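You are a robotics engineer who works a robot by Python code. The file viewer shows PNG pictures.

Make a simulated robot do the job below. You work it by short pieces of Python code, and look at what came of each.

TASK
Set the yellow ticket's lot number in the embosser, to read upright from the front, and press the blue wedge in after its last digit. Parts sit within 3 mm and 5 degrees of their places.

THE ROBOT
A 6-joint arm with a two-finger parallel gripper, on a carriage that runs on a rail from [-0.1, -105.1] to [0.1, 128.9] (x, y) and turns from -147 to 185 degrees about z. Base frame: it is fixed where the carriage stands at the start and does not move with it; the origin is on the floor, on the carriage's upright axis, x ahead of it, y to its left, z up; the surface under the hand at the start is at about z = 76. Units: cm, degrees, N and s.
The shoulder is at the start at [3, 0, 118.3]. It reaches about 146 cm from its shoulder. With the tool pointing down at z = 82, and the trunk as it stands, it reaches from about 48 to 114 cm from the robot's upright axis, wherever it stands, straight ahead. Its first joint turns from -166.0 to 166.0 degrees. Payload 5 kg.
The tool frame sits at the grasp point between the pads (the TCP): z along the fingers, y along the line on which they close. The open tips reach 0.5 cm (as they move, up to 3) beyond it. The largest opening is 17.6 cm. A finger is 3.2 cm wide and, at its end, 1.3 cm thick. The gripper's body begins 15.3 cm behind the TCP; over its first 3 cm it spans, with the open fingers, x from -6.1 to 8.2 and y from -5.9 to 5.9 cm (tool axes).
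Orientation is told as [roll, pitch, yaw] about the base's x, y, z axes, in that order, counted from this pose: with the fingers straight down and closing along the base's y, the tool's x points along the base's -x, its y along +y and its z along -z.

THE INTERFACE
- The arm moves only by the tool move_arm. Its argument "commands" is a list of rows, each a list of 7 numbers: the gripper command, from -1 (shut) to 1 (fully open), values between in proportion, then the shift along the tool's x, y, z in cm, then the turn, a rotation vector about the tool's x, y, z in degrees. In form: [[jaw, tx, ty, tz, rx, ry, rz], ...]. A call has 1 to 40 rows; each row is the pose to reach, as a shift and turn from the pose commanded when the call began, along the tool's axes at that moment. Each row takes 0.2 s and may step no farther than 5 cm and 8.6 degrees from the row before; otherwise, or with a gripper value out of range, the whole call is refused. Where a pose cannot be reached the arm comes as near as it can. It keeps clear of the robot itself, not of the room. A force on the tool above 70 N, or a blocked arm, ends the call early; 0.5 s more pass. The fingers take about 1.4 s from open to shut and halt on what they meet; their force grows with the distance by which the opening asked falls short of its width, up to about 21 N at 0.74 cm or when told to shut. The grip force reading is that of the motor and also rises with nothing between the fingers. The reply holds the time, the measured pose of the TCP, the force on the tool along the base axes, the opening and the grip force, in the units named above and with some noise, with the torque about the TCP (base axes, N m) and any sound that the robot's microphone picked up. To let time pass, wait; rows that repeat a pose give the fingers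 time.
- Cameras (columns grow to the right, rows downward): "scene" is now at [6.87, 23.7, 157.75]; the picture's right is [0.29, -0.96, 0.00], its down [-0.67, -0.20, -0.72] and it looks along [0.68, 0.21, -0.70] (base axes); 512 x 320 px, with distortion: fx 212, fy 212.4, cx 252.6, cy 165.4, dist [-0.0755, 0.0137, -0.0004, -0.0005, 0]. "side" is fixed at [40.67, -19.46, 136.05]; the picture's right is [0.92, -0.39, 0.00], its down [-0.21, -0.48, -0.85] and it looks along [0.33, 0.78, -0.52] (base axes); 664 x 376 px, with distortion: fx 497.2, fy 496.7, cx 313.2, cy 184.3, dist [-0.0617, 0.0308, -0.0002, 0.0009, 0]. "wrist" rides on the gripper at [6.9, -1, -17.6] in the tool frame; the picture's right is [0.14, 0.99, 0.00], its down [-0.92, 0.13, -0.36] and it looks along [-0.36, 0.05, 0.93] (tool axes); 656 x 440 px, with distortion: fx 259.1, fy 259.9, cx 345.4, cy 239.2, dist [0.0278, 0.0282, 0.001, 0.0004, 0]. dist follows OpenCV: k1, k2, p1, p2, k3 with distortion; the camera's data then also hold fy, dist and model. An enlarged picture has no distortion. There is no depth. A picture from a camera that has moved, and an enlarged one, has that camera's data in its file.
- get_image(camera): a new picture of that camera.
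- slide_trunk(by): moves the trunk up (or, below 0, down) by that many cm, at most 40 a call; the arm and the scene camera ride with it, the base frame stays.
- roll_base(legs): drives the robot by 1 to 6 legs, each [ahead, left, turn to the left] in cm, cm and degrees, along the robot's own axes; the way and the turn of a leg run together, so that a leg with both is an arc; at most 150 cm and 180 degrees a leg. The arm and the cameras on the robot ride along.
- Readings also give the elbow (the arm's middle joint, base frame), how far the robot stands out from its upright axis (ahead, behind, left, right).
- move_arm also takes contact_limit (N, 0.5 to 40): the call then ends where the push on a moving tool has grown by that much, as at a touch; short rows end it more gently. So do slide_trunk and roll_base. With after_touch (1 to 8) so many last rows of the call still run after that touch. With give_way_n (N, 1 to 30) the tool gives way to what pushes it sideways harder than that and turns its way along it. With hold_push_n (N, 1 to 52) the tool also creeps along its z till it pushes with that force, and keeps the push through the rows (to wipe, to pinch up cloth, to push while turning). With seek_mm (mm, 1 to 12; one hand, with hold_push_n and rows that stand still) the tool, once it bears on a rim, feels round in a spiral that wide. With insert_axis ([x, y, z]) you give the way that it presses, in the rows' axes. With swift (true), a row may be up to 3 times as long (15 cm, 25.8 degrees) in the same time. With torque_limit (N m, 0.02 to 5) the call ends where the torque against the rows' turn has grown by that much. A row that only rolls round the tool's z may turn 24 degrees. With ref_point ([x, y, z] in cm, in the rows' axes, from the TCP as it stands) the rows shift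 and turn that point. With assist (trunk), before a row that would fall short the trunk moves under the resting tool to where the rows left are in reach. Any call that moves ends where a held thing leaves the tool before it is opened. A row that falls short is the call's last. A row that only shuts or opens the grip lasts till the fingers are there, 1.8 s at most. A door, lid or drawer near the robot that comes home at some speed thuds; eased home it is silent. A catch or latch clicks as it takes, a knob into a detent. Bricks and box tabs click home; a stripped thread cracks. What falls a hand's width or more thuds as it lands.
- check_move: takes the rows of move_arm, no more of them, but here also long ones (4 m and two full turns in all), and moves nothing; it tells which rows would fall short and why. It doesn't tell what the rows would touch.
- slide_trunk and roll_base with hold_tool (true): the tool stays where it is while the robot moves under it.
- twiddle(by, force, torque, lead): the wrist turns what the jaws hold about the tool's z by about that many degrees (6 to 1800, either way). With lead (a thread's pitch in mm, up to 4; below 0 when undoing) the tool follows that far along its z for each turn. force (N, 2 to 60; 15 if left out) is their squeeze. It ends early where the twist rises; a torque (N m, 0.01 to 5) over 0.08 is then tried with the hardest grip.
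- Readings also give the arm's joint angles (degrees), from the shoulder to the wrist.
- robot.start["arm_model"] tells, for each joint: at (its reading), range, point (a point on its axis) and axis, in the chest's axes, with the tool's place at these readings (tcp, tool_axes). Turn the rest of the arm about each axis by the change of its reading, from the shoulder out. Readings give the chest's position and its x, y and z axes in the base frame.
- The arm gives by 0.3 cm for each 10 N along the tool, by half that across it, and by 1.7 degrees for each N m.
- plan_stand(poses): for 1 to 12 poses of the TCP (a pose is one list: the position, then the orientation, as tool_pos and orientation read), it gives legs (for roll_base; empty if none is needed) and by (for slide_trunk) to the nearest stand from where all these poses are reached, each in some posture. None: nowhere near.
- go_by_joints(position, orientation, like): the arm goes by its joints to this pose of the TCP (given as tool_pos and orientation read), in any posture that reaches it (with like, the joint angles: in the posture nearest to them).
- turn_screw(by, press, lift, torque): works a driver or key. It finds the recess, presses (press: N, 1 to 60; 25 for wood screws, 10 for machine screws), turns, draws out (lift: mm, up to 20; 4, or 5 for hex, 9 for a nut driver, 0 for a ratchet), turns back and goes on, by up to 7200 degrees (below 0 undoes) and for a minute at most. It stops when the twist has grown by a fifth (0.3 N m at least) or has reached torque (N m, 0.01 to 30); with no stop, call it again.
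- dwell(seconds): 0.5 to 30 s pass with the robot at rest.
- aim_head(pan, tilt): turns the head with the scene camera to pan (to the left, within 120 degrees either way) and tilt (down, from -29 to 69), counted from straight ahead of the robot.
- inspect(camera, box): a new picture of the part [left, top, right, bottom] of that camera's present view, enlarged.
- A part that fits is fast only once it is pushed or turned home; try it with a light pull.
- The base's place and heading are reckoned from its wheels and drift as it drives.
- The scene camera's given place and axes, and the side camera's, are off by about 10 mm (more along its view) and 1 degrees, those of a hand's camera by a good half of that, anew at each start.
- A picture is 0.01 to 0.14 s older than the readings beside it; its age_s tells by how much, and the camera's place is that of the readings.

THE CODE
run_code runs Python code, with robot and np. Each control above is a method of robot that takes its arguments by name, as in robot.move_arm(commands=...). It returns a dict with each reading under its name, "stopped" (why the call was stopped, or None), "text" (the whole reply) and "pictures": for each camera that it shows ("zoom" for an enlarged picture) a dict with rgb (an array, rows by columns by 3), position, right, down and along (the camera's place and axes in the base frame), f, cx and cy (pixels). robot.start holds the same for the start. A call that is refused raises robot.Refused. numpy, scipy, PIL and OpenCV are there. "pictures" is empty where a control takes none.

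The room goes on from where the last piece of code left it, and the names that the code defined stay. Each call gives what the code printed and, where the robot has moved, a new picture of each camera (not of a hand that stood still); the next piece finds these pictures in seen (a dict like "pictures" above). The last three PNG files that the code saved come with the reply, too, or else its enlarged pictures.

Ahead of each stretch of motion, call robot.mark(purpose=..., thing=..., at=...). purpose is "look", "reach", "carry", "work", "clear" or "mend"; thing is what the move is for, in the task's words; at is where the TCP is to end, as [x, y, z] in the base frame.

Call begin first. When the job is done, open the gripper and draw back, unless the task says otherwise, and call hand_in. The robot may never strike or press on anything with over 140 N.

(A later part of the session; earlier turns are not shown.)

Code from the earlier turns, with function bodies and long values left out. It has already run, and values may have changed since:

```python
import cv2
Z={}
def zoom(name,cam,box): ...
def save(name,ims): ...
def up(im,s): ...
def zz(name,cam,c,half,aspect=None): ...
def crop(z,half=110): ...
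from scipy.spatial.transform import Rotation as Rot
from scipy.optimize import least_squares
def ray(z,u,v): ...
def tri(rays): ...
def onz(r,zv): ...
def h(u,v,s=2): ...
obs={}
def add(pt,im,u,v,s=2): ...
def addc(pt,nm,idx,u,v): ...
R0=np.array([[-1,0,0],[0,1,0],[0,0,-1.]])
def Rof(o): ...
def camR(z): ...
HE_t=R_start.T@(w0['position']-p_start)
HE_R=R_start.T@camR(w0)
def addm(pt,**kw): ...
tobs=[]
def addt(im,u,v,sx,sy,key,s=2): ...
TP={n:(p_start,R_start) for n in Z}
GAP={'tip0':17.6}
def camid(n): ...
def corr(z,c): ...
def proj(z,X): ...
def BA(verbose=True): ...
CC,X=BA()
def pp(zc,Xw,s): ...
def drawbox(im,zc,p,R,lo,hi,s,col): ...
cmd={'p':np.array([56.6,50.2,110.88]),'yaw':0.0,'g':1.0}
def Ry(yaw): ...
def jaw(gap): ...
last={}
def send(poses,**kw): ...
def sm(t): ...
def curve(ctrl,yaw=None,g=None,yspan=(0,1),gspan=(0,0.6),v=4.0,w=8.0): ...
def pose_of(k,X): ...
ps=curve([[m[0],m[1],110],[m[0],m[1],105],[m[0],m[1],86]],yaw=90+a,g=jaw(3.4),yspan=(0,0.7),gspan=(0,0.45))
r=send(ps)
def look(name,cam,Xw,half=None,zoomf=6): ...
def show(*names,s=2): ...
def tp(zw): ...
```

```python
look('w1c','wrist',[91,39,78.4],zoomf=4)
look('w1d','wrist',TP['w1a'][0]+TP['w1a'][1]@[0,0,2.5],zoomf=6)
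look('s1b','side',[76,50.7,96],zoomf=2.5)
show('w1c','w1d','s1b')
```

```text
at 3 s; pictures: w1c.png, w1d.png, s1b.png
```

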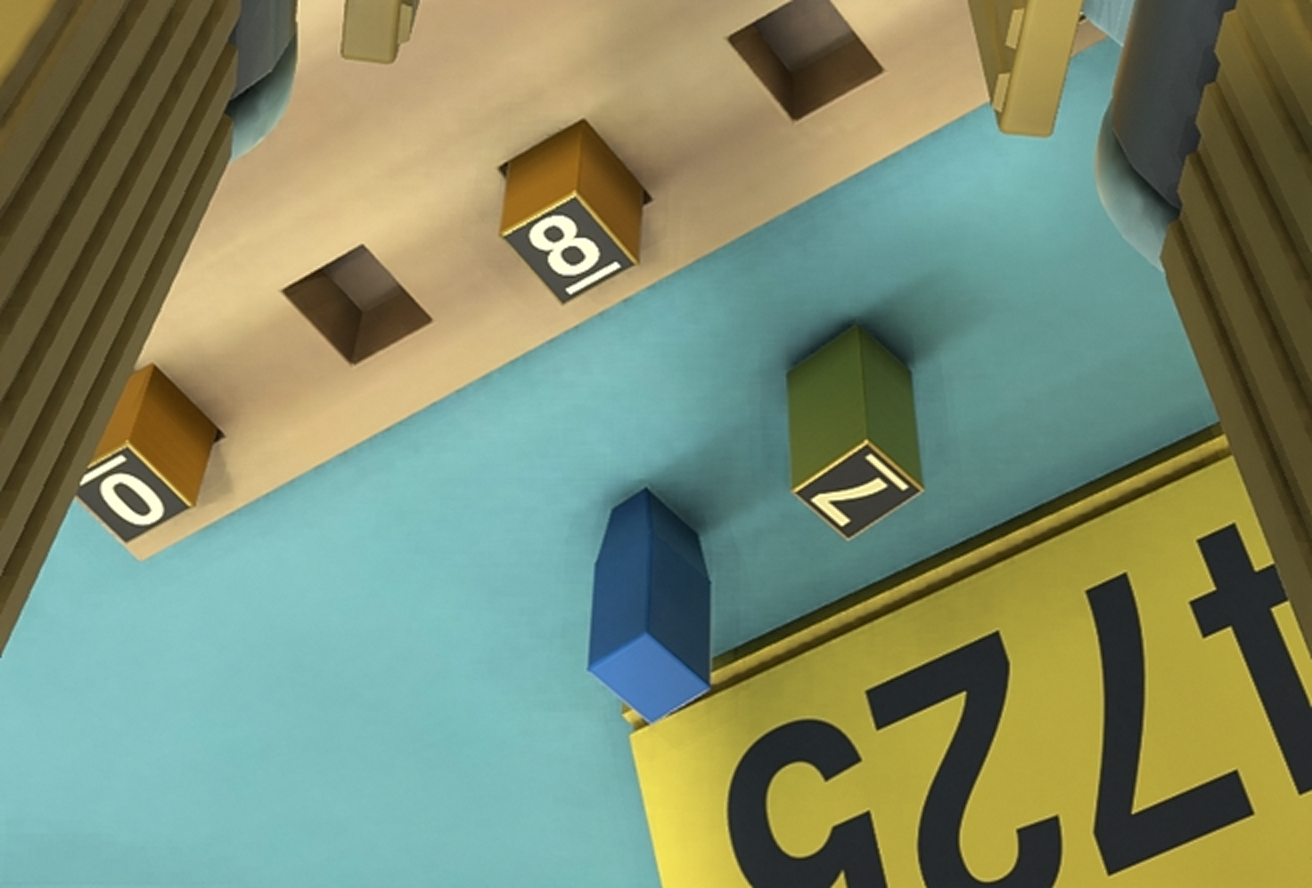

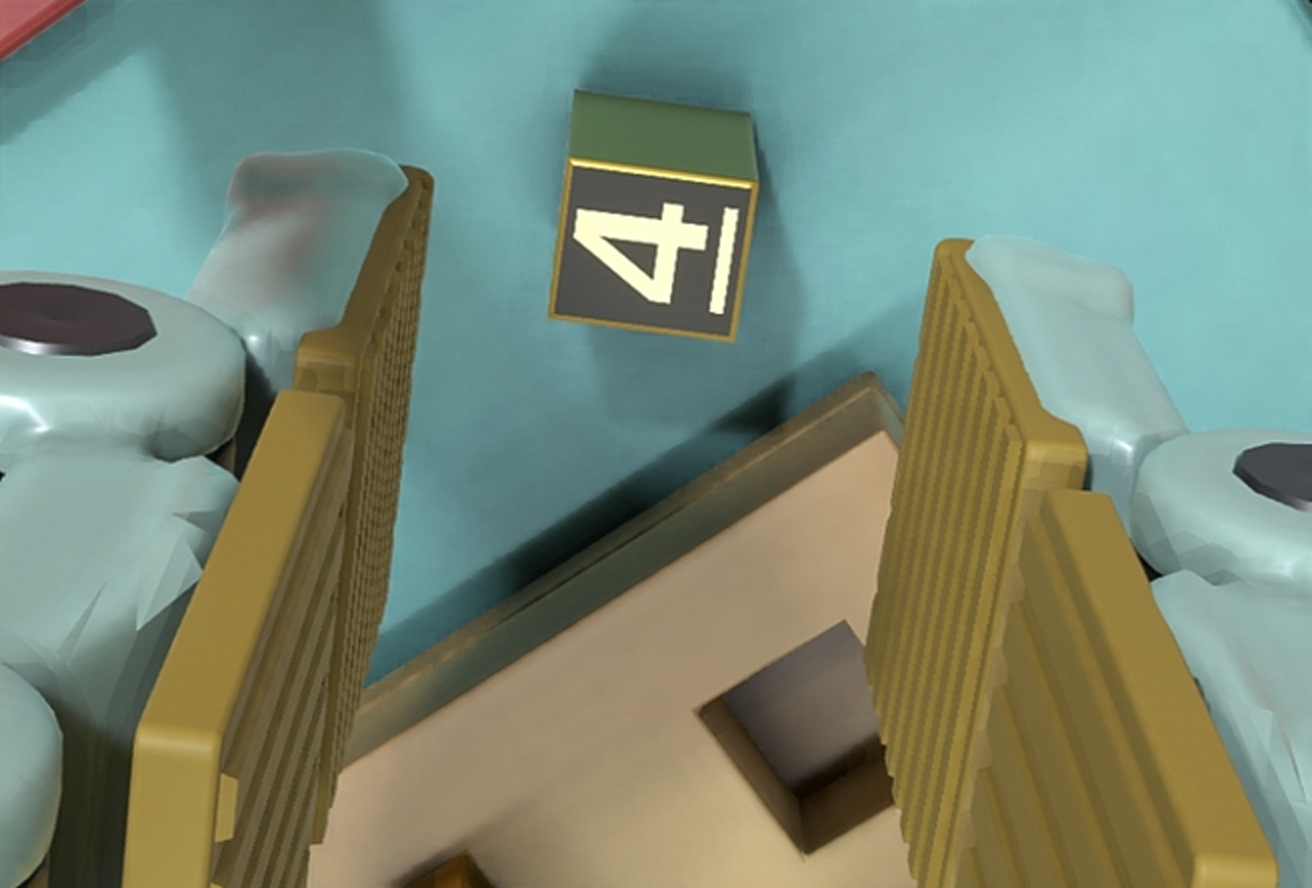

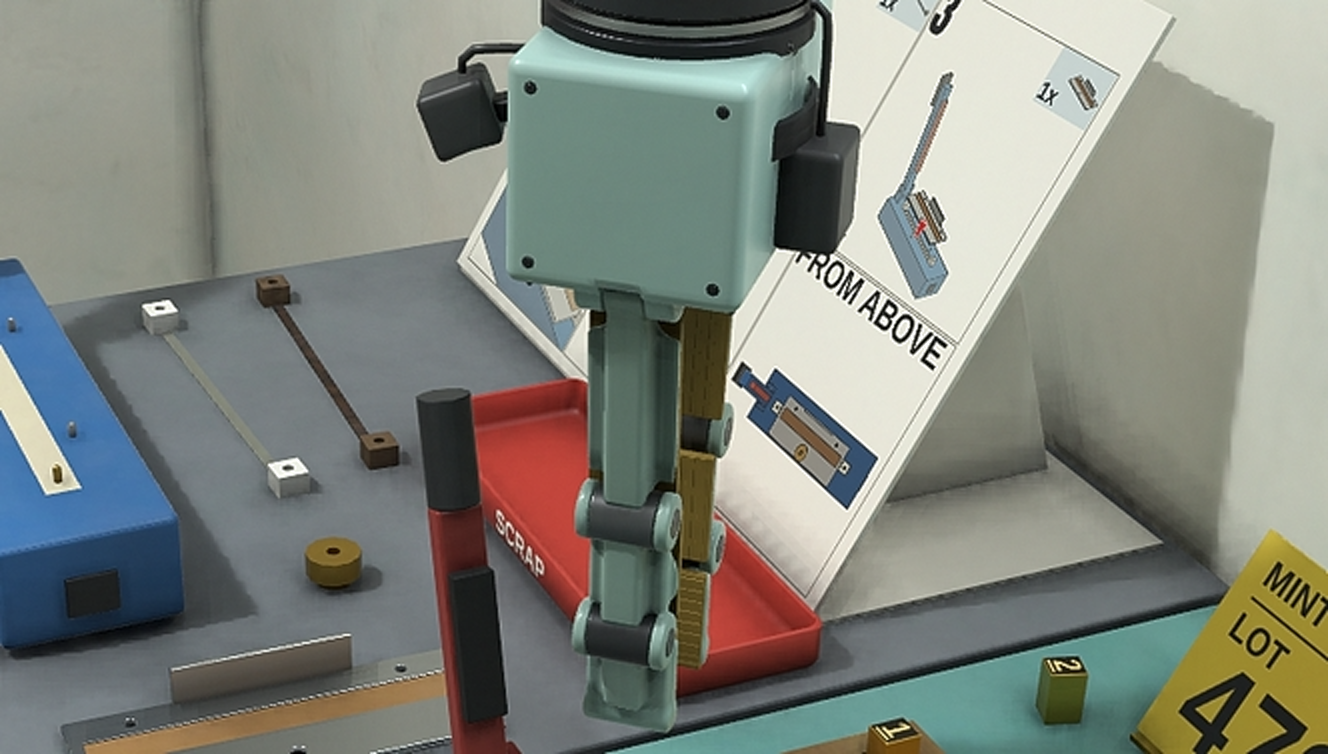

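```python
STOP={}; SID={n:0 for n in Z}
STOP[0]=(np.array([56.6,50.2,110.88]),Ry(0))
def newstop(i,names,r=None):
    a,o=tp(robot.get_image(camera='wrist')['pictures']['wrist'])
    r=r or last
    p=(cmd['p']+a+np.array(r['tool_pos']))/3
    o1=np.array(r['orientation']);c=np.array([0,0,cmd['yaw']])
    o=c+(((o-c+180)%360-180)+((o1-c+180)%360-180))/3
    STOP[i]=(p,Rof(o));print('stop',i,p,o)
    for n in names: SID[n]=i
newstop(1,['w1a','w1b','w1c','w1d','s1a','s1b'])
def addi(im,d,s=2):
    for pt,uv in d.items(): add(pt,im,*uv,s=s)
addi('w1d',{'4_0':(735,342),'4_1':(759,182),'4_2':(568,157),'4_3':(548,318),'rFL':(883,431)})
addi('w1b',{'iFL':(803,240),'iBL':(898,364),'iBR':(466,686),'iFR':(362,573),'sBL':(1087,370),'sFR':(140,617),'sBR':(384,876)})
addi('w1c',{'7_0':(924,488),'7_1':(867,438),'7_2':(792,492),'7_3':(849,541),'w_0':(711,687),'w_1':(648,631),'w_2':(588,670),'w_3':(651,724),'rBR':(143,560),'7b':(856,323),'7c':(787,374),'wb0':(646,487),'wb1':(617,508)})
addi('s1a',{'4_0':(706,471),'4_1':(639,457),'4_2':(614,501),'4_3':(684,515),'rsL':(1021,451),'rFL':(767,474)})
GAP['tip1']=3.46
addt('w1d',433,174,1,-1,'tip1');addt('w1d',937,243,1,1,'tip1');addt('w1d',865,660,-1,1,'tip1');addt('s1a',772,262,-1,1,'tip1')
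EXTRA=[]
def cam_of(n,C,S):
    z=Z[n]
    if n[0]=='w':
        p,R=S[SID[n]];o=dict(z);o['position']=p+R@HE_t;o['right'],o['down'],o['along']=(R@HE_R).T
        return corr(o,C['w'])
    if n[0]=='c':
        o=dict(z);o.update({k:Z['c_emb'][k] for k in ['position','right','down','along']});return corr(o,C['c'])
    return corr(z,C['s'])
def BA():
    global CC,X,SS,ZT,HW
    names=[k for k in obs if len(obs[k])>=2];keys=sorted({t[5] for t in tobs});sids=sorted(STOP)
    X0=np.array([X[k] if k in X else tri([ray(Z[n],u,v) for n,u,v in obs[k]])[0] for k in names])
    x0=np.concatenate([CC['w'],CC['s'],CC['c'],np.zeros(6*len(sids)),X0.ravel(),[1.58],np.ones(len(keys))])
    ims={o[0] for k in names for o in obs[k]}|{t[0] for t in tobs}
    a=18+6*len(sids);b=a+3*len(names)
    def un(x):
        C=dict(zip('wsc',x[:18].reshape(3,6)))
        S={i:(STOP[i][0]+d[:3],Rot.from_rotvec(np.radians(d[3:])).as_matrix()@STOP[i][1]) for i,d in zip(sids,x[18:a].reshape(-1,6))}
        return C,S,dict(zip(names,x[a:b].reshape(-1,3))),x[b],dict(zip(keys,x[b+1:]))
    lab=[]
    def f(x):
        C,S,X_,hw,zt=un(x)
        cz={n:cam_of(n,C,S) for n in ims};r=[];lab.clear()
        for k in names:
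            for n,u,v in obs[k]: r+=list((proj(cz[n],X_[k])-[u,v])/0.7);lab.extend([(k,n)]*2)
        for n,u,v,sx,sy,key in tobs:
            p,R=S[SID[n]];r+=list((proj(cz[n],p+R@[sx*hw,sy*GAP[key]/2,zt[key]])-[u,v])/2.5);lab.extend([(key,n)]*2)
        r+=list(C['w']/[.35,.35,.5,.35,.35,.35])+list(C['s']/[.6,.6,1,.6,.6,.6])+list(C['c']/[.6,.6,1,.6,.6,.6])
        r+=list((x[18:a].reshape(-1,6)/[.07,.07,.06,.12,.12,.12]).ravel())
        for g in [['iFL','iBL','iBR','iFR'],['sFL','sBL','sBR','sFR'],['rFL','rFR','rBR','rBL'],[a_+'_%d'%j for a_ in '4275' for j in range(4)]]:
            zz_=np.array([X_[k][2] for k in g]);r+=list((zz_-zz_.mean())/0.02)
        r.append((zt['tip0']-0.5)/0.1)
        return np.array(r)
    s=least_squares(f,x0,loss='soft_l1',max_nfev=25)
    CC,SS,X,HW,ZT=un(s.x)
    print('cost',round(s.cost,1),len(s.fun),CC,HW,ZT)
    for i,d in zip(sids,s.x[18:a].reshape(-1,6)): print(i,SS[i][0],d)
    print([(l,round(e,1)) for l,e in zip(lab,s.fun) if abs(e)>2.2])
def report():
    for k in '4725w': print(k,*pose_of(k,X))
    for k in ['iFL','iBL','iBR','iFR','rFL','levtop','7b','wb0','tkR']: print(k,X[k])
import time;t=time.time();BA();report();print(time.time()-t)
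```

```text
stop 1 [76.044 50.717 85.939] [ -0.095  -0.061 -42.006]
cost 39.1 347 {'w': array([-0.034, -0.191,  0.124,  0.013, -0.358,  0.289]), 's': array([-0.581,  0.317,  0.417, -0.093,  0.216, -0.451]), 'c': array([ 0.368,  0.25 ,  1.176,  0.214, -0.388, -0.16 ])} 1.575379496883322 {'tip0': np.float64(0.47086000373780296), 'tip1': np.float64(2.9584932253569893)}
0 [ 56.63   50.196 110.894] [ 0.03  -0.004  0.014 -0.067 -0.015 -0.028]
1 [76.018 50.723 85.932] [-0.026  0.006 -0.007  0.025 -0.024  0.015]
[(('tkR', 'c_lev'), np.float64(2.8))]
4 [76.067 50.658 78.414] -131.9842464888041 1.5892942225253621 1.3963750755529138
7 [93.322 41.447 78.413] -82.04101898497213 1.5895075814288697 1.391829461086872
2 [96.074 51.336 78.415] -18.074924046334306 1.6105714175378123 1.3695586029233031
5 [81.699 26.459 78.416] 71.67728278679769 1.5689181306165945 1.3957524248533264
w [94.339 36.737 78.896] -84.34698779407593 1.2717997087173234 1.5663496632251068
iFL [67.893 46.368 78.405]
iBL [69.611 46.353 78.396]
iBR [69.613 39.296 78.399]
iFR [67.873 39.292 78.42 ]
rFL [78.787 51.266 77.538]
levtop [68.733 53.311 95.492]
7b [92.527 42.107 75.932]
wb0 [93.62  37.053 75.845]
tkR [97.592 33.715 75.903]
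10.491673469543457
at 3 s; pictures: none, as the robot has not moved
```

```python
m,a,_,_=pose_of('4',X);yaw=90+a
tgt=m+Ry(yaw)@[0.3,0,0];tgt[2]=m[2]-0.75+2.96+0.05
robot.mark(purpose='reach',thing='type 4',at=[float(v) for v in tgt])
ps=curve([tgt+[0,0,2],tgt],yaw=yaw,v=1.6)
ps+= [(tgt,yaw,jaw(0.7))]
r=send(ps)
look('w2a','wrist',cmd['p']+Ry(yaw)@[0,0,2.5],zoomf=6)
look('s2a','side',m+[0,0,1],zoomf=6)
look('w2b','wrist',[68.7,43,78.4],zoomf=4)
newstop(2,['w2a','s2a','w2b'])
show('w2a','s2a','w2b')
```

```text
{'stopped': None, 'time_s': 4.9, 'tool_pos': [76.04, 50.8, 80.7], 'orientation': [-0.1, 0.0, -42.0], 'wrist_force': [-0.2, 0.8, -0.6], 'torque': [0.02, -0.05, 0.02], 'finger_gap': 0.66, 'grip_force': 0.0} cmd [75.844 50.859 80.674] -41.98
stop 2 [75.939 50.774 80.687] [ -0.073  -0.028 -42.034]
at 5 s; pictures: scene, wrist, side, w2a.png, s2a.png, w2b.png
```

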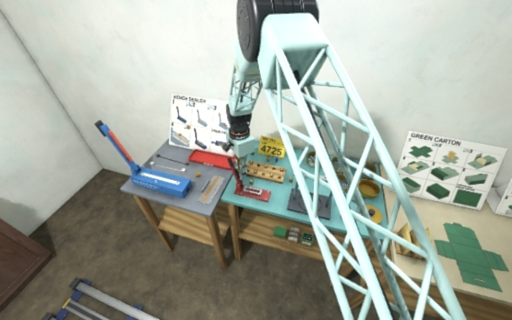

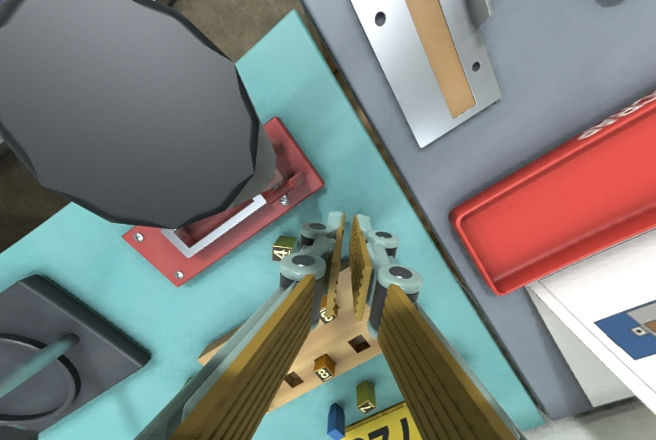

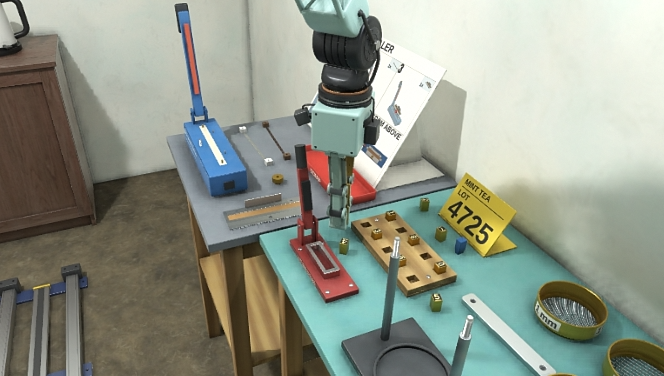

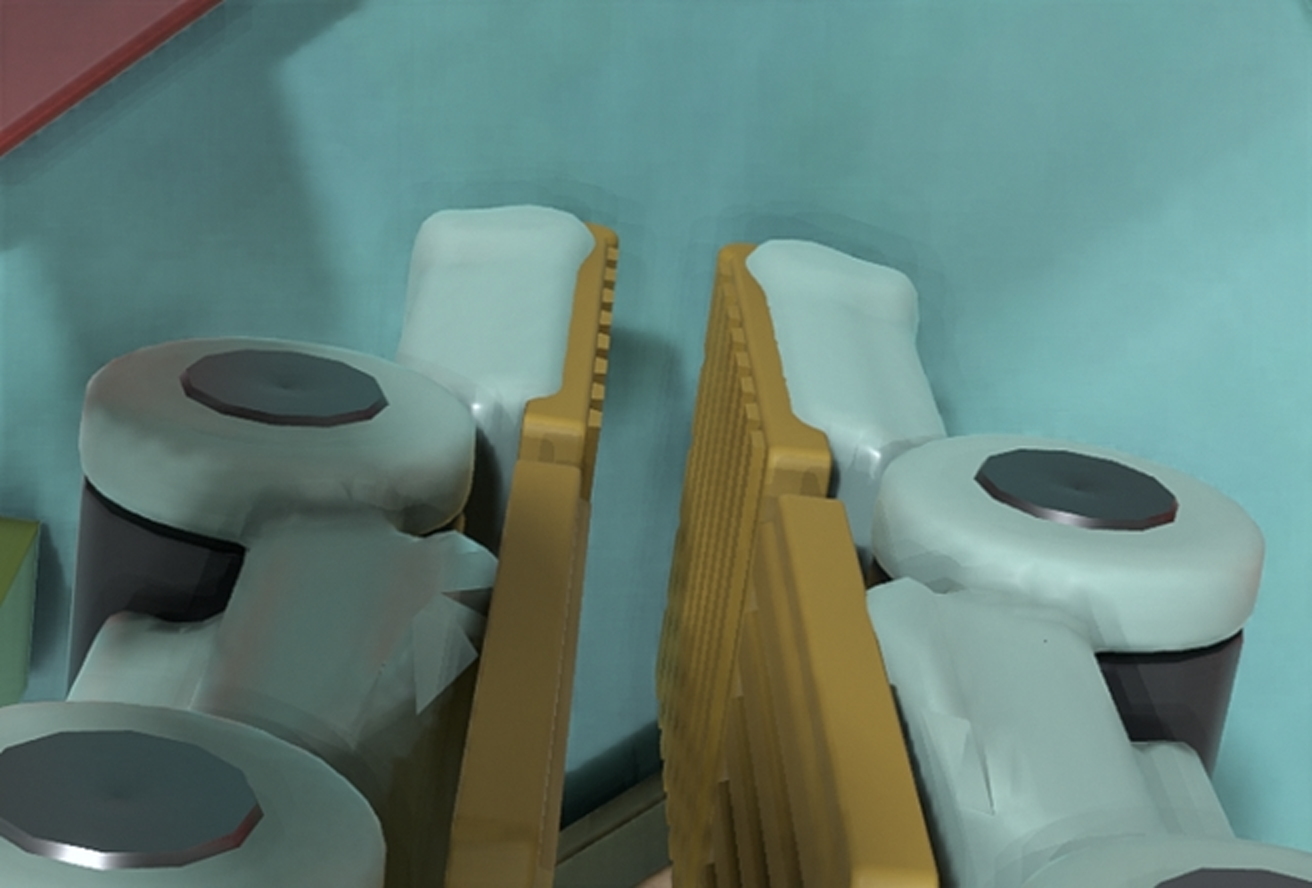

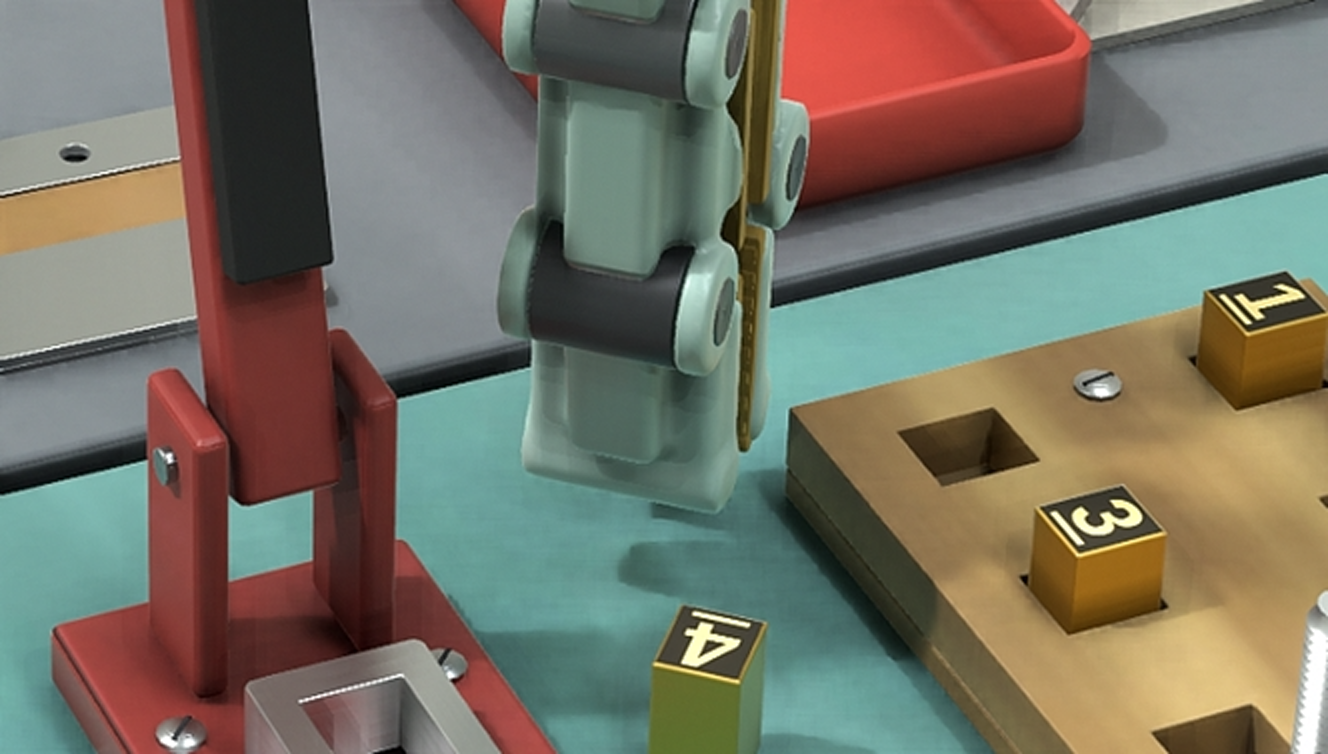

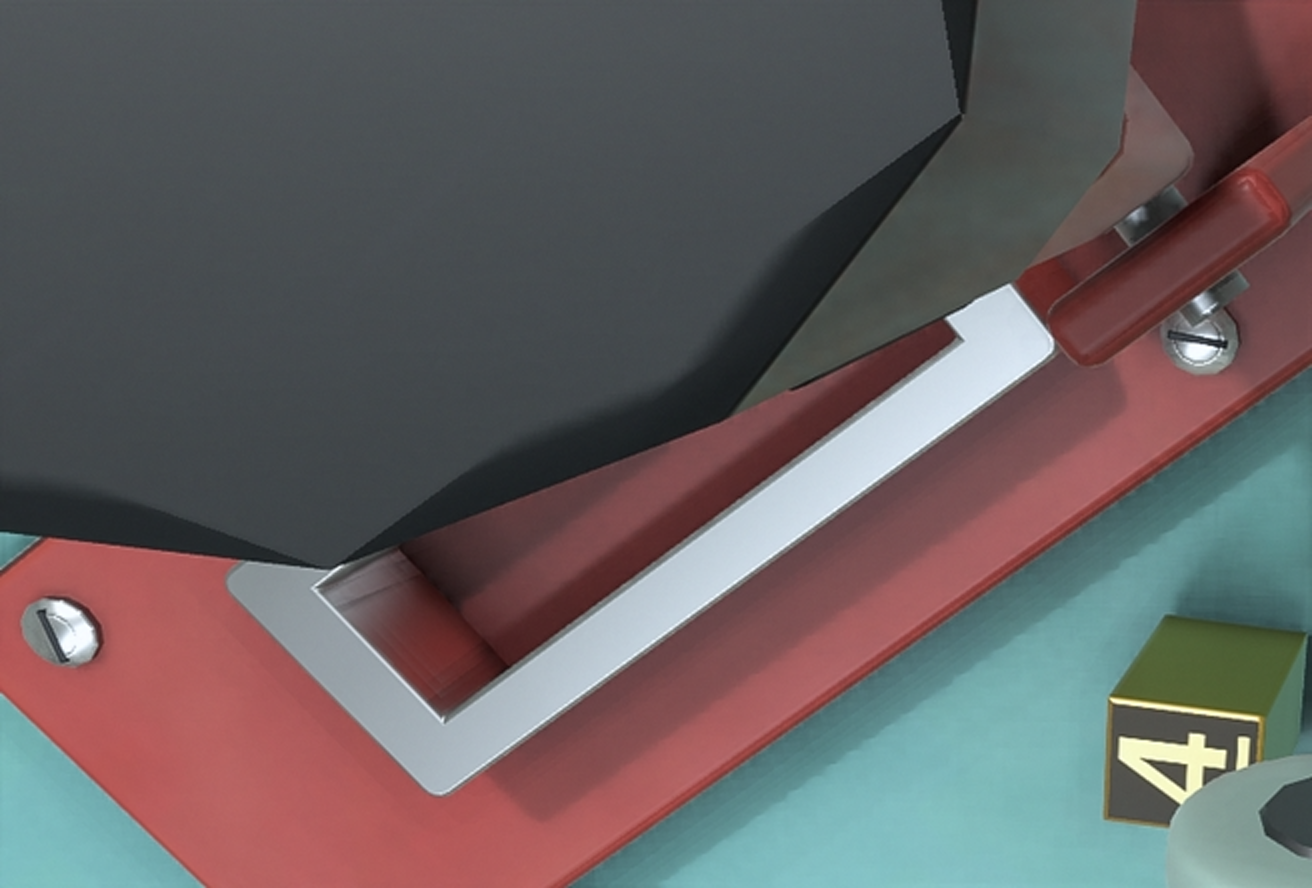

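```python
addi('w2b',{'iBL':(964,340),'iBR':(445,722),'iFR':(313,589),'sBL':(1200,340),'sFR':(62,631)})
addi('s2a',{'rsL':(1097,385),'rFL':(790,409),'iFL':(298,702),'iBL':(401,677)})
addi('s2a',{'4n_0':(768,622),'4n_1':(681,605),'4n_2':(651,662),'4n_3':(741,681)})
addi('w2b',{'4n_1':(1263,716),'4n_2':(1108,698),'4n_3':(1105,820)})
GAP['tip2']=0.66
addt('w2a',618,234,1,-1,'tip2');addt('w2a',721,247,1,1,'tip2');addt('w2a',657,675,-1,1,'tip2');addt('s2a',745,451,-1,1,'tip2')
BA();report()
for k in ['4n_1','4n_2','4n_3']: print(k,X[k])
look('s2b','side',[75,47,78],zoomf=6);look('w2c','wrist',X['4n_2'],zoomf=6);look('c2a','scene',[75,48,79],zoomf=6)
for n in ['s2b','w2c','c2a']: SID[n]=2
zc=cam_of('s2b',CC,SS);im=up(Z['s2b']['rgb'],2).copy()
cv2.polylines(im,[np.array([pp(zc,X['4_%d'%j],2) for j in range(4)])],True,(255,0,0),1)
save('s2b.png',[im]);show('w2c','c2a')
```

```text
cost 101.2 391 {'w': array([-0.01 ,  0.02 , -0.003,  0.058, -0.386,  0.319]), 's': array([-0.546,  0.325,  0.452, -0.062,  0.224, -0.403]), 'c': array([ 0.377,  0.221,  1.193,  0.226, -0.385, -0.122])} 1.6667398817602743 {'tip0': np.float64(0.31015338204826504), 'tip1': np.float64(1.8173450591755658), 'tip2': np.float64(1.6424226806889446)}
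0 [ 56.585  50.169 110.817] [-0.015 -0.031 -0.063 -0.023  0.053 -0.035]
1 [75.949 50.789 85.792] [-0.094  0.072 -0.148  0.028  0.003 -0.01 ]
2 [75.78  50.845 80.666] [-0.159  0.071 -0.021 -0.007  0.009  0.026]
[(('tkR', 'c_lev'), np.float64(2.9)), (('tip0', 'w_fl'), np.float64(-5.4)), (('tip0', 'w_fr'), np.float64(-5.5)), (('tip1', 'w1d'), np.float64(3.0)), (('tip1', 'w1d'), np.float64(10.0)), (('tip1', 's1a'), np.float64(-8.6)), (('tip2', 'w2a'), np.float64(9.4)), (('tip2', 's2a'), np.float64(-9.4))]
4 [76.113 50.661 78.449] -132.04142186247412 1.5900239173570965 1.3964414375846317
7 [93.346 41.437 78.446] -82.09221056135952 1.58911492264814 1.3902152656494942
2 [96.104 51.323 78.449] -18.134243910089253 1.6086479488945036 1.3696205727988642
5 [81.714 26.453 78.452] 71.64399227700432 1.5685947329660483 1.3945107479302112
w [94.359 36.726 78.925] -84.38930020763345 1.2715654855795868 1.5651283984264006
iFL [67.93  46.373 78.436]
iBL [69.657 46.359 78.418]
iBR [69.655 39.294 78.435]
iFR [67.899 39.292 78.461]
rFL [78.824 51.27  77.594]
levtop [68.817 53.323 95.517]
7b [92.551 42.098 75.965]
wb0 [93.637 37.044 75.875]
tkR [97.604 33.705 75.93 ]
4n_1 [74.352 46.288 78.434]
4n_2 [73.277 45.139 78.479]
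4n_3 [74.343 44.199 78.469]
at 5 s; pictures: s2b.png, w2c.png, c2a.png
```

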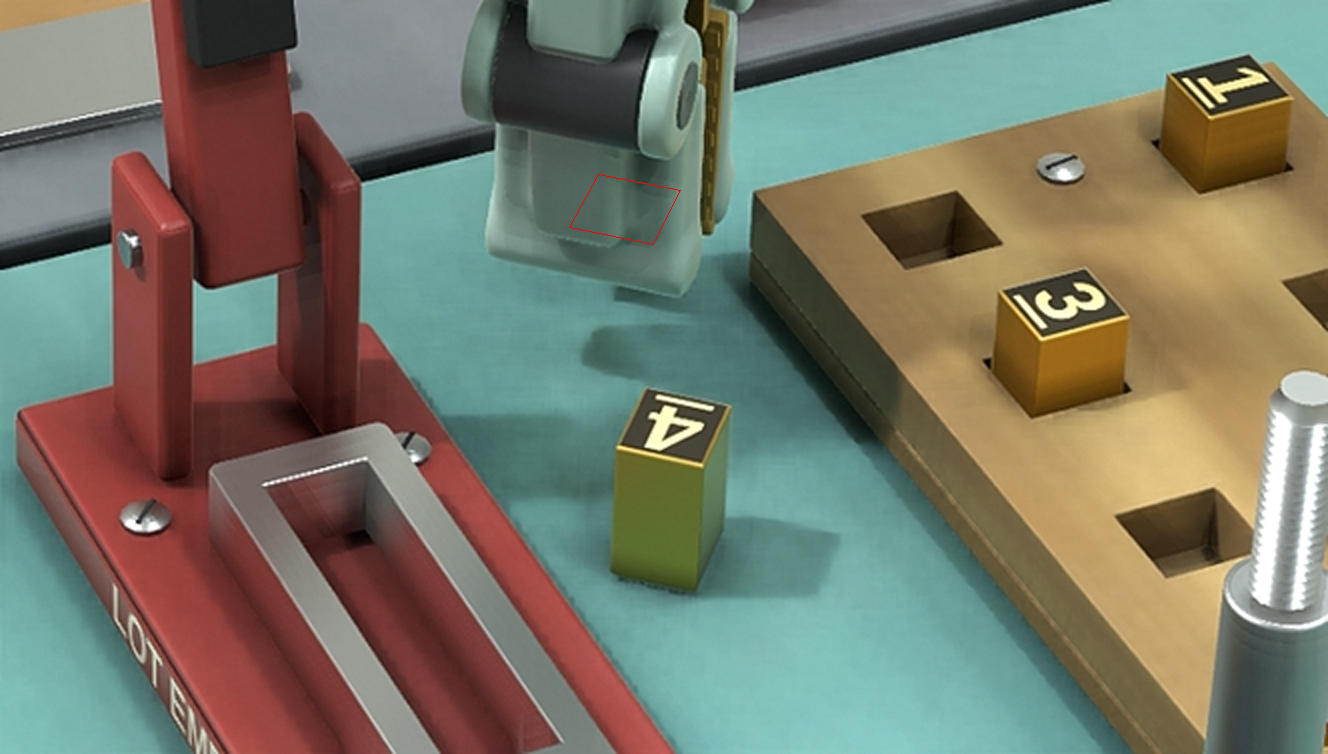

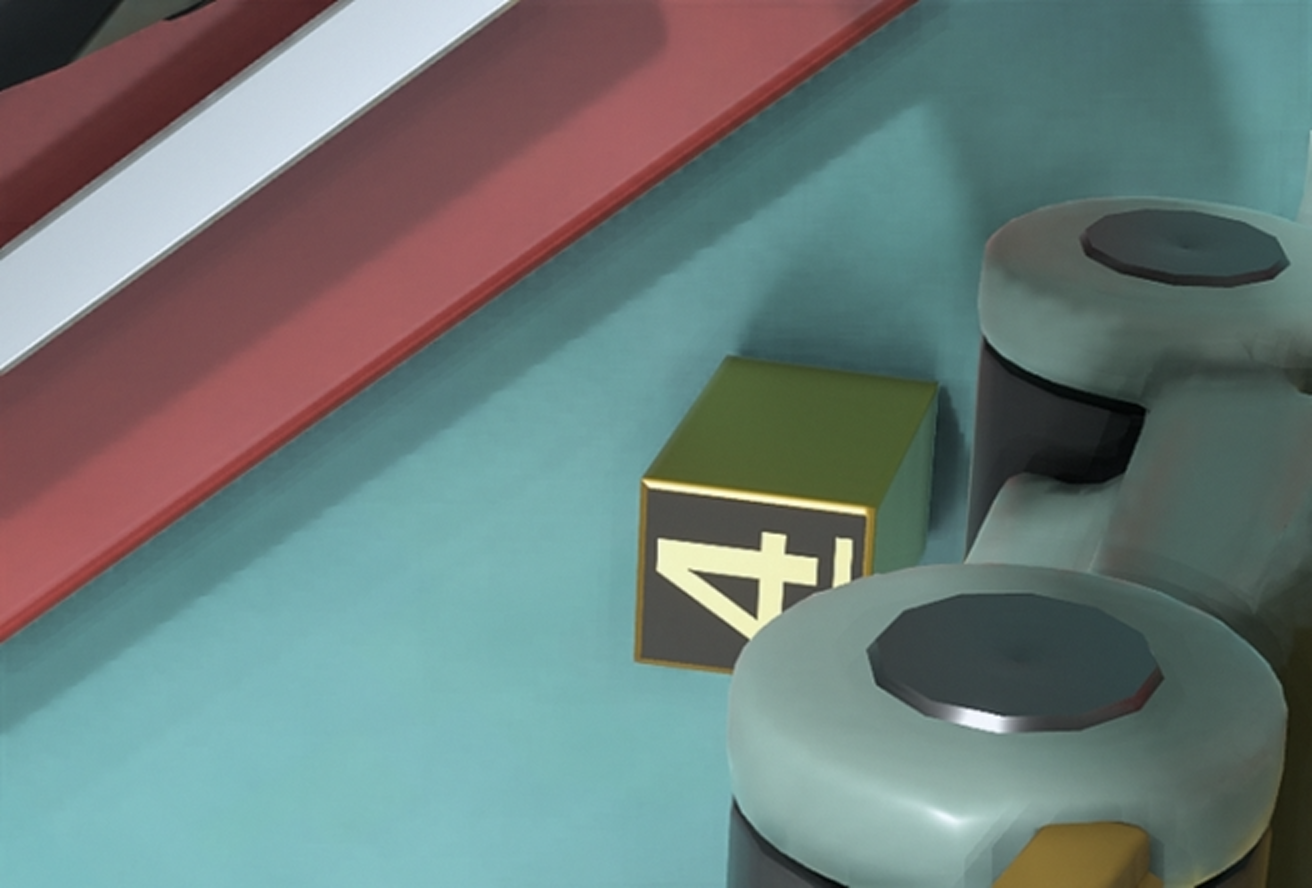

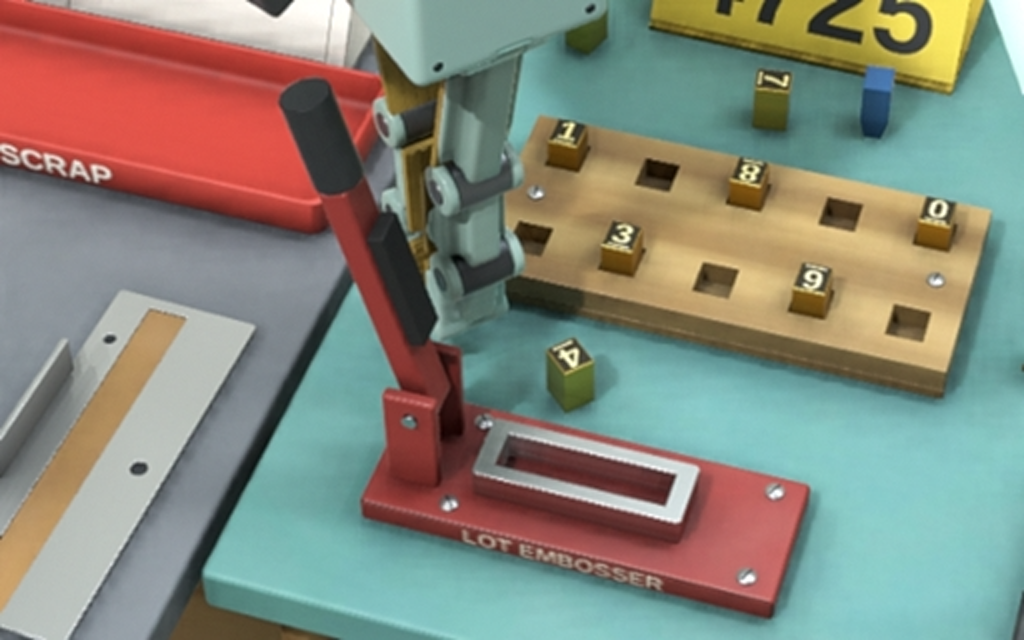

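```python
from scipy.sparse import lil_matrix
ZT={'tip0':0.47,'tip1':2.96,'tip2':2.85};HW=1.575
CC={'w':np.array([-0.034,-0.191,0.124,0.013,-0.358,0.289]),'s':np.array([-0.581,0.317,0.417,-0.093,0.216,-0.451]),'c':np.array([0.368,0.25,1.176,0.214,-0.388,-0.16])}
DS={}
_cr={}
def nomR(n):
    if n not in _cr: _cr[n]=camR(Z['c_emb'] if n[0]=='c' else Z[n])
    return _cr[n]
def rv(d): return cv2.Rodrigues(np.radians(np.asarray(d,float)))[0]
def BA(quiet=False):
    global CC,X,SS,ZT,HW
    names=[k for k in obs if len(obs[k])>=2];keys=sorted({t[5] for t in tobs});sids=sorted(STOP)
    X0=np.array([X[k] if k in X else tri([ray(cam_of(n,CC,{**STOP,**SS}),u,v) for n,u,v in obs[k]])[0] for k in names])
    x0=np.concatenate([CC['w'],CC['s'],CC['c'],np.concatenate([DS.get(i,np.zeros(6)) for i in sids]),X0.ravel(),[HW],[ZT.get(k,2.9) for k in keys]])
    ims=sorted({o[0] for k in names for o in obs[k]}|{t[0] for t in tobs});ii={n:i for i,n in enumerate(ims)}
    a=18+6*len(sids);b=a+3*len(names);ni={k:i for i,k in enumerate(names)}
    O=[(ni[k],ii[n],u,v) for k in names for n,u,v in obs[k]];lab=[(k,n) for k in names for n,u,v in obs[k] for _ in (0,1)]+[(t[5],t[0]) for t in tobs for _ in (0,1)]
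    oi=np.array([o[0] for o in O]);oc=np.array([o[1] for o in O]+[ii[t[0]] for t in tobs]);uv=np.array([o[2:] for o in O]+[t[1:3] for t in tobs])
    sg=np.r_[np.full(len(O),0.7),np.full(len(tobs),2.5)][:,None]
    F=np.array([Z[n]['f'] for n in ims])[oc,None];CXY=np.array([[Z[n]['cx'],Z[n]['cy']] for n in ims])[oc]
    G=[[ni[k] for k in g if k in ni] for g in [['iFL','iBL','iBR','iFR'],['sFL','sBL','sBR','sFR'],['rFL','rFR','rBR','rBL'],[a_+'_%d'%j for a_ in ['4','4n','2','7','5'] for j in range(4)]]]
    def un(x):
        C=dict(zip('wsc',x[:18].reshape(3,6)))
        S={i:(STOP[i][0]+d[:3],rv(d[3:])@STOP[i][1]) for i,d in zip(sids,x[18:a].reshape(-1,6))}
        return C,S,x[a:b].reshape(-1,3),x[b],dict(zip(keys,x[b+1:]))
    def f(x):
        C,S,X_,hw,zt=un(x);RC={k:rv(c[3:]) for k,c in C.items()};Ps=[];Rs=[]
        for n in ims:
            if n[0]=='w': p,R=S[SID[n]];p=p+R@HE_t;R=R@HE_R
            else: p=np.array(Z['c_emb' if n[0]=='c' else n]['position']);R=nomR(n)
            Ps.append(p+R@C[n[0]][:3]);Rs.append(R@RC[n[0]])
        Pt=[S[SID[n]][0]+S[SID[n]][1]@[sx*hw,sy*GAP[key]/2,zt[key]] for n,u,v,sx,sy,key in tobs]
        d=np.einsum('ni,nij->nj',np.vstack([X_[oi],Pt])-np.array(Ps)[oc],np.array(Rs)[oc])
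        r=[((CXY+F*d[:,:2]/d[:,2:]-uv)/sg).ravel(),C['w']/[.35,.35,.5,.35,.35,.35],C['s']/[.6,.6,1,.6,.6,.6],C['c']/[.6,.6,1,.6,.6,.6],(x[18:a].reshape(-1,6)/[.07,.07,.06,.12,.12,.12]).ravel(),[(zt['tip0']-0.5)/0.1]]
        r+=[(X_[g,2]-X_[g,2].mean())/0.02 for g in G]
        return np.concatenate(r)
    s=least_squares(f,x0,method='lm');s=least_squares(f,s.x,loss='soft_l1',f_scale=1.5,max_nfev=30)
    CC,SS,X_,HW,ZT=un(s.x);X=dict(zip(names,X_))
    print('cost',round(s.cost,1),len(s.fun),CC,round(HW,3),{k:round(float(v),2) for k,v in ZT.items()})
    for i,d in zip(sids,s.x[18:a].reshape(-1,6)):
        DS[i]=d
        if not quiet or i>=sids[-1]-1: print(i,SS[i][0],Rot.from_matrix(SS[i][1]@R0.T).as_euler('xyz',degrees=True),d)
    print([(l,round(float(e),1)) for l,e in zip(lab,s.fun) if abs(e)>2.2])
addi('w2c',{'4n_1':(876,508),'4n_2':(642,478),'4n_3':(635,661)})
addi('s2b',{'4n_0':(732,404),'4n_1':(646,387),'4n_2':(615,445),'4n_3':(705,465)})
addi('c2a',{'4n_0':(579,337),'4n_1':(546,348),'4n_2':(561,375),'4n_3':(596,362),'rsR':(936,280),'sBR':(775,491),'sFR':(746,577),'sFL':(449,503)})
t=time.time();BA();report();print(pose_of('4n',X),time.time()-t)
```

```text
cost 60.9 427 {'w': array([-0.039, -0.196,  0.104,  0.011, -0.353,  0.295]), 's': array([-0.592,  0.391,  0.339, -0.075,  0.239, -0.449]), 'c': array([ 0.43 ,  0.297,  1.109,  0.225, -0.41 , -0.157])} 1.576 {'tip0': 0.47, 'tip1': 2.97, 'tip2': 2.74}
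0 [ 56.633  50.192 110.882] [-0.061 -0.017 -0.038] [ 0.033 -0.008  0.002 -0.061 -0.017 -0.038]
1 [76.055 50.721 85.883] [ -0.057  -0.059 -42.01 ] [ 0.012  0.004 -0.056  0.03  -0.024 -0.004]
2 [75.898 50.781 80.752] [ -0.086  -0.036 -42.01 ] [-0.041  0.007  0.066 -0.015  0.002  0.024]
[(('tkR', 'c_lev'), 2.7), (('4n_0', 'c2a'), -2.4), (('4n_2', 'c2a'), 3.0)]
4 [76.103 50.655 78.345] -132.0148897558268 1.5913801420476243 1.397677171108558
7 [93.377 41.426 78.347] -82.09377755371575 1.592987998691429 1.3929950533743218
2 [96.136 51.329 78.349] -18.09418053276339 1.613019994356341 1.3721443884701308
5 [81.73  26.42  78.349] 71.6394330631824 1.5713520772791787 1.3966106836220564
w [94.393 36.709 78.831] -84.36171170309666 1.2734026369284235 1.568367176469342
iFL [67.911 46.358 78.323]
iBL [69.643 46.347 78.304]
iBR [69.646 39.273 78.321]
iFR [67.889 39.272 78.347]
rFL [78.818 51.267 77.488]
levtop [68.757 53.31  95.441]
7b [92.582 42.087 75.863]
wb0 [93.673 37.027 75.773]
tkR [97.65  33.684 75.833]
(array([74.343, 45.239, 78.35 ]), np.float64(-132.4286512300458), np.float64(1.5839514710319513), np.float64(1.4126184555741725)) 1.2010021209716797
at 5 s; pictures: none, as the robot has not moved
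```

```python
for n,uvs in [('w1b',[(424,549),(505,647)]),('w2b',[(402,550),(510,665)])]:
    for u,v in uvs:
        p,d=ray(cam_of(n,CC,SS),*h(u,v));print('floor',p+d*(X['iBR'][1]-p[1])/d[1])
m,a,_,_=pose_of('4n',X);yaw=90+a
tgt=m+Ry(yaw)@[0.3,0,0];tgt[2]=m[2]-0.88+2.83
robot.mark(purpose='mend',thing='type 4',at=[float(v) for v in tgt])
p0=cmd['p'].copy()
ps=curve([p0+[0,0,3.2],tgt+[0,0,3.8],tgt+[0,0,3.6],tgt],yaw=yaw,g=jaw(3.2),gspan=(0,0.4),v=1.4)
for p in ps: print(p)
r=send(ps)
look('w3a','wrist',cmd['p']+Ry(yaw)@[0,0,2.5],zoomf=6)
look('s3a','side',m+[-2,0,1],zoomf=6)
look('w3b','wrist',[68.7,43,78.4],zoomf=4)
newstop(3,['w3a','s3a','w3b'])
show('w3a','s3a','w3b')
```

```text
floor [67.977 39.273 76.918]
floor [69.535 39.273 77.034]
floor [67.969 39.273 76.917]
floor [69.559 39.273 76.935]
(array([75.84 , 50.845, 80.93 ]), -42.001674125715546, -0.8494318181818181)
(array([75.774, 50.637, 81.665]), -42.049600127222, -0.7784090909090908)
(array([75.536, 49.889, 82.585]), -42.10188303795632, -0.7073863636363636)
(array([75.196, 48.821, 83.202]), -42.15416594869063, -0.6363636363636364)
(array([74.82 , 47.638, 83.514]), -42.20644885942495, -0.6363636363636364)
(array([74.435, 46.427, 83.422]), -42.25873177015927, -0.6363636363636364)
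(array([74.176, 45.612, 82.531]), -42.311014680893585, -0.6363636363636364)
(array([74.124, 45.452, 81.327]), -42.363297591627905, -0.6363636363636364)
(array([74.121, 45.441, 80.557]), -42.41122359313436, -0.6363636363636364)
(array([74.121, 45.441, 80.3  ]), -42.4286512300458, -0.6363636363636364)
{'stopped': None, 'time_s': 7.4, 'tool_pos': [74.09, 45.3, 80.28], 'orientation': [-0.1, 0.2, -42.3], 'wrist_force': [0.3, -0.1, -0.2], 'torque': [0.01, -0.05, -0.04], 'finger_gap': 3.21, 'grip_force': 0.1} cmd [74.121 45.441 80.3  ] -42.43
stop 3 [74.114 45.291 80.256] [ -0.084   0.114 -42.444]
at 7 s; pictures: scene, wrist, side, w3a.png, s3a.png, w3b.png
```

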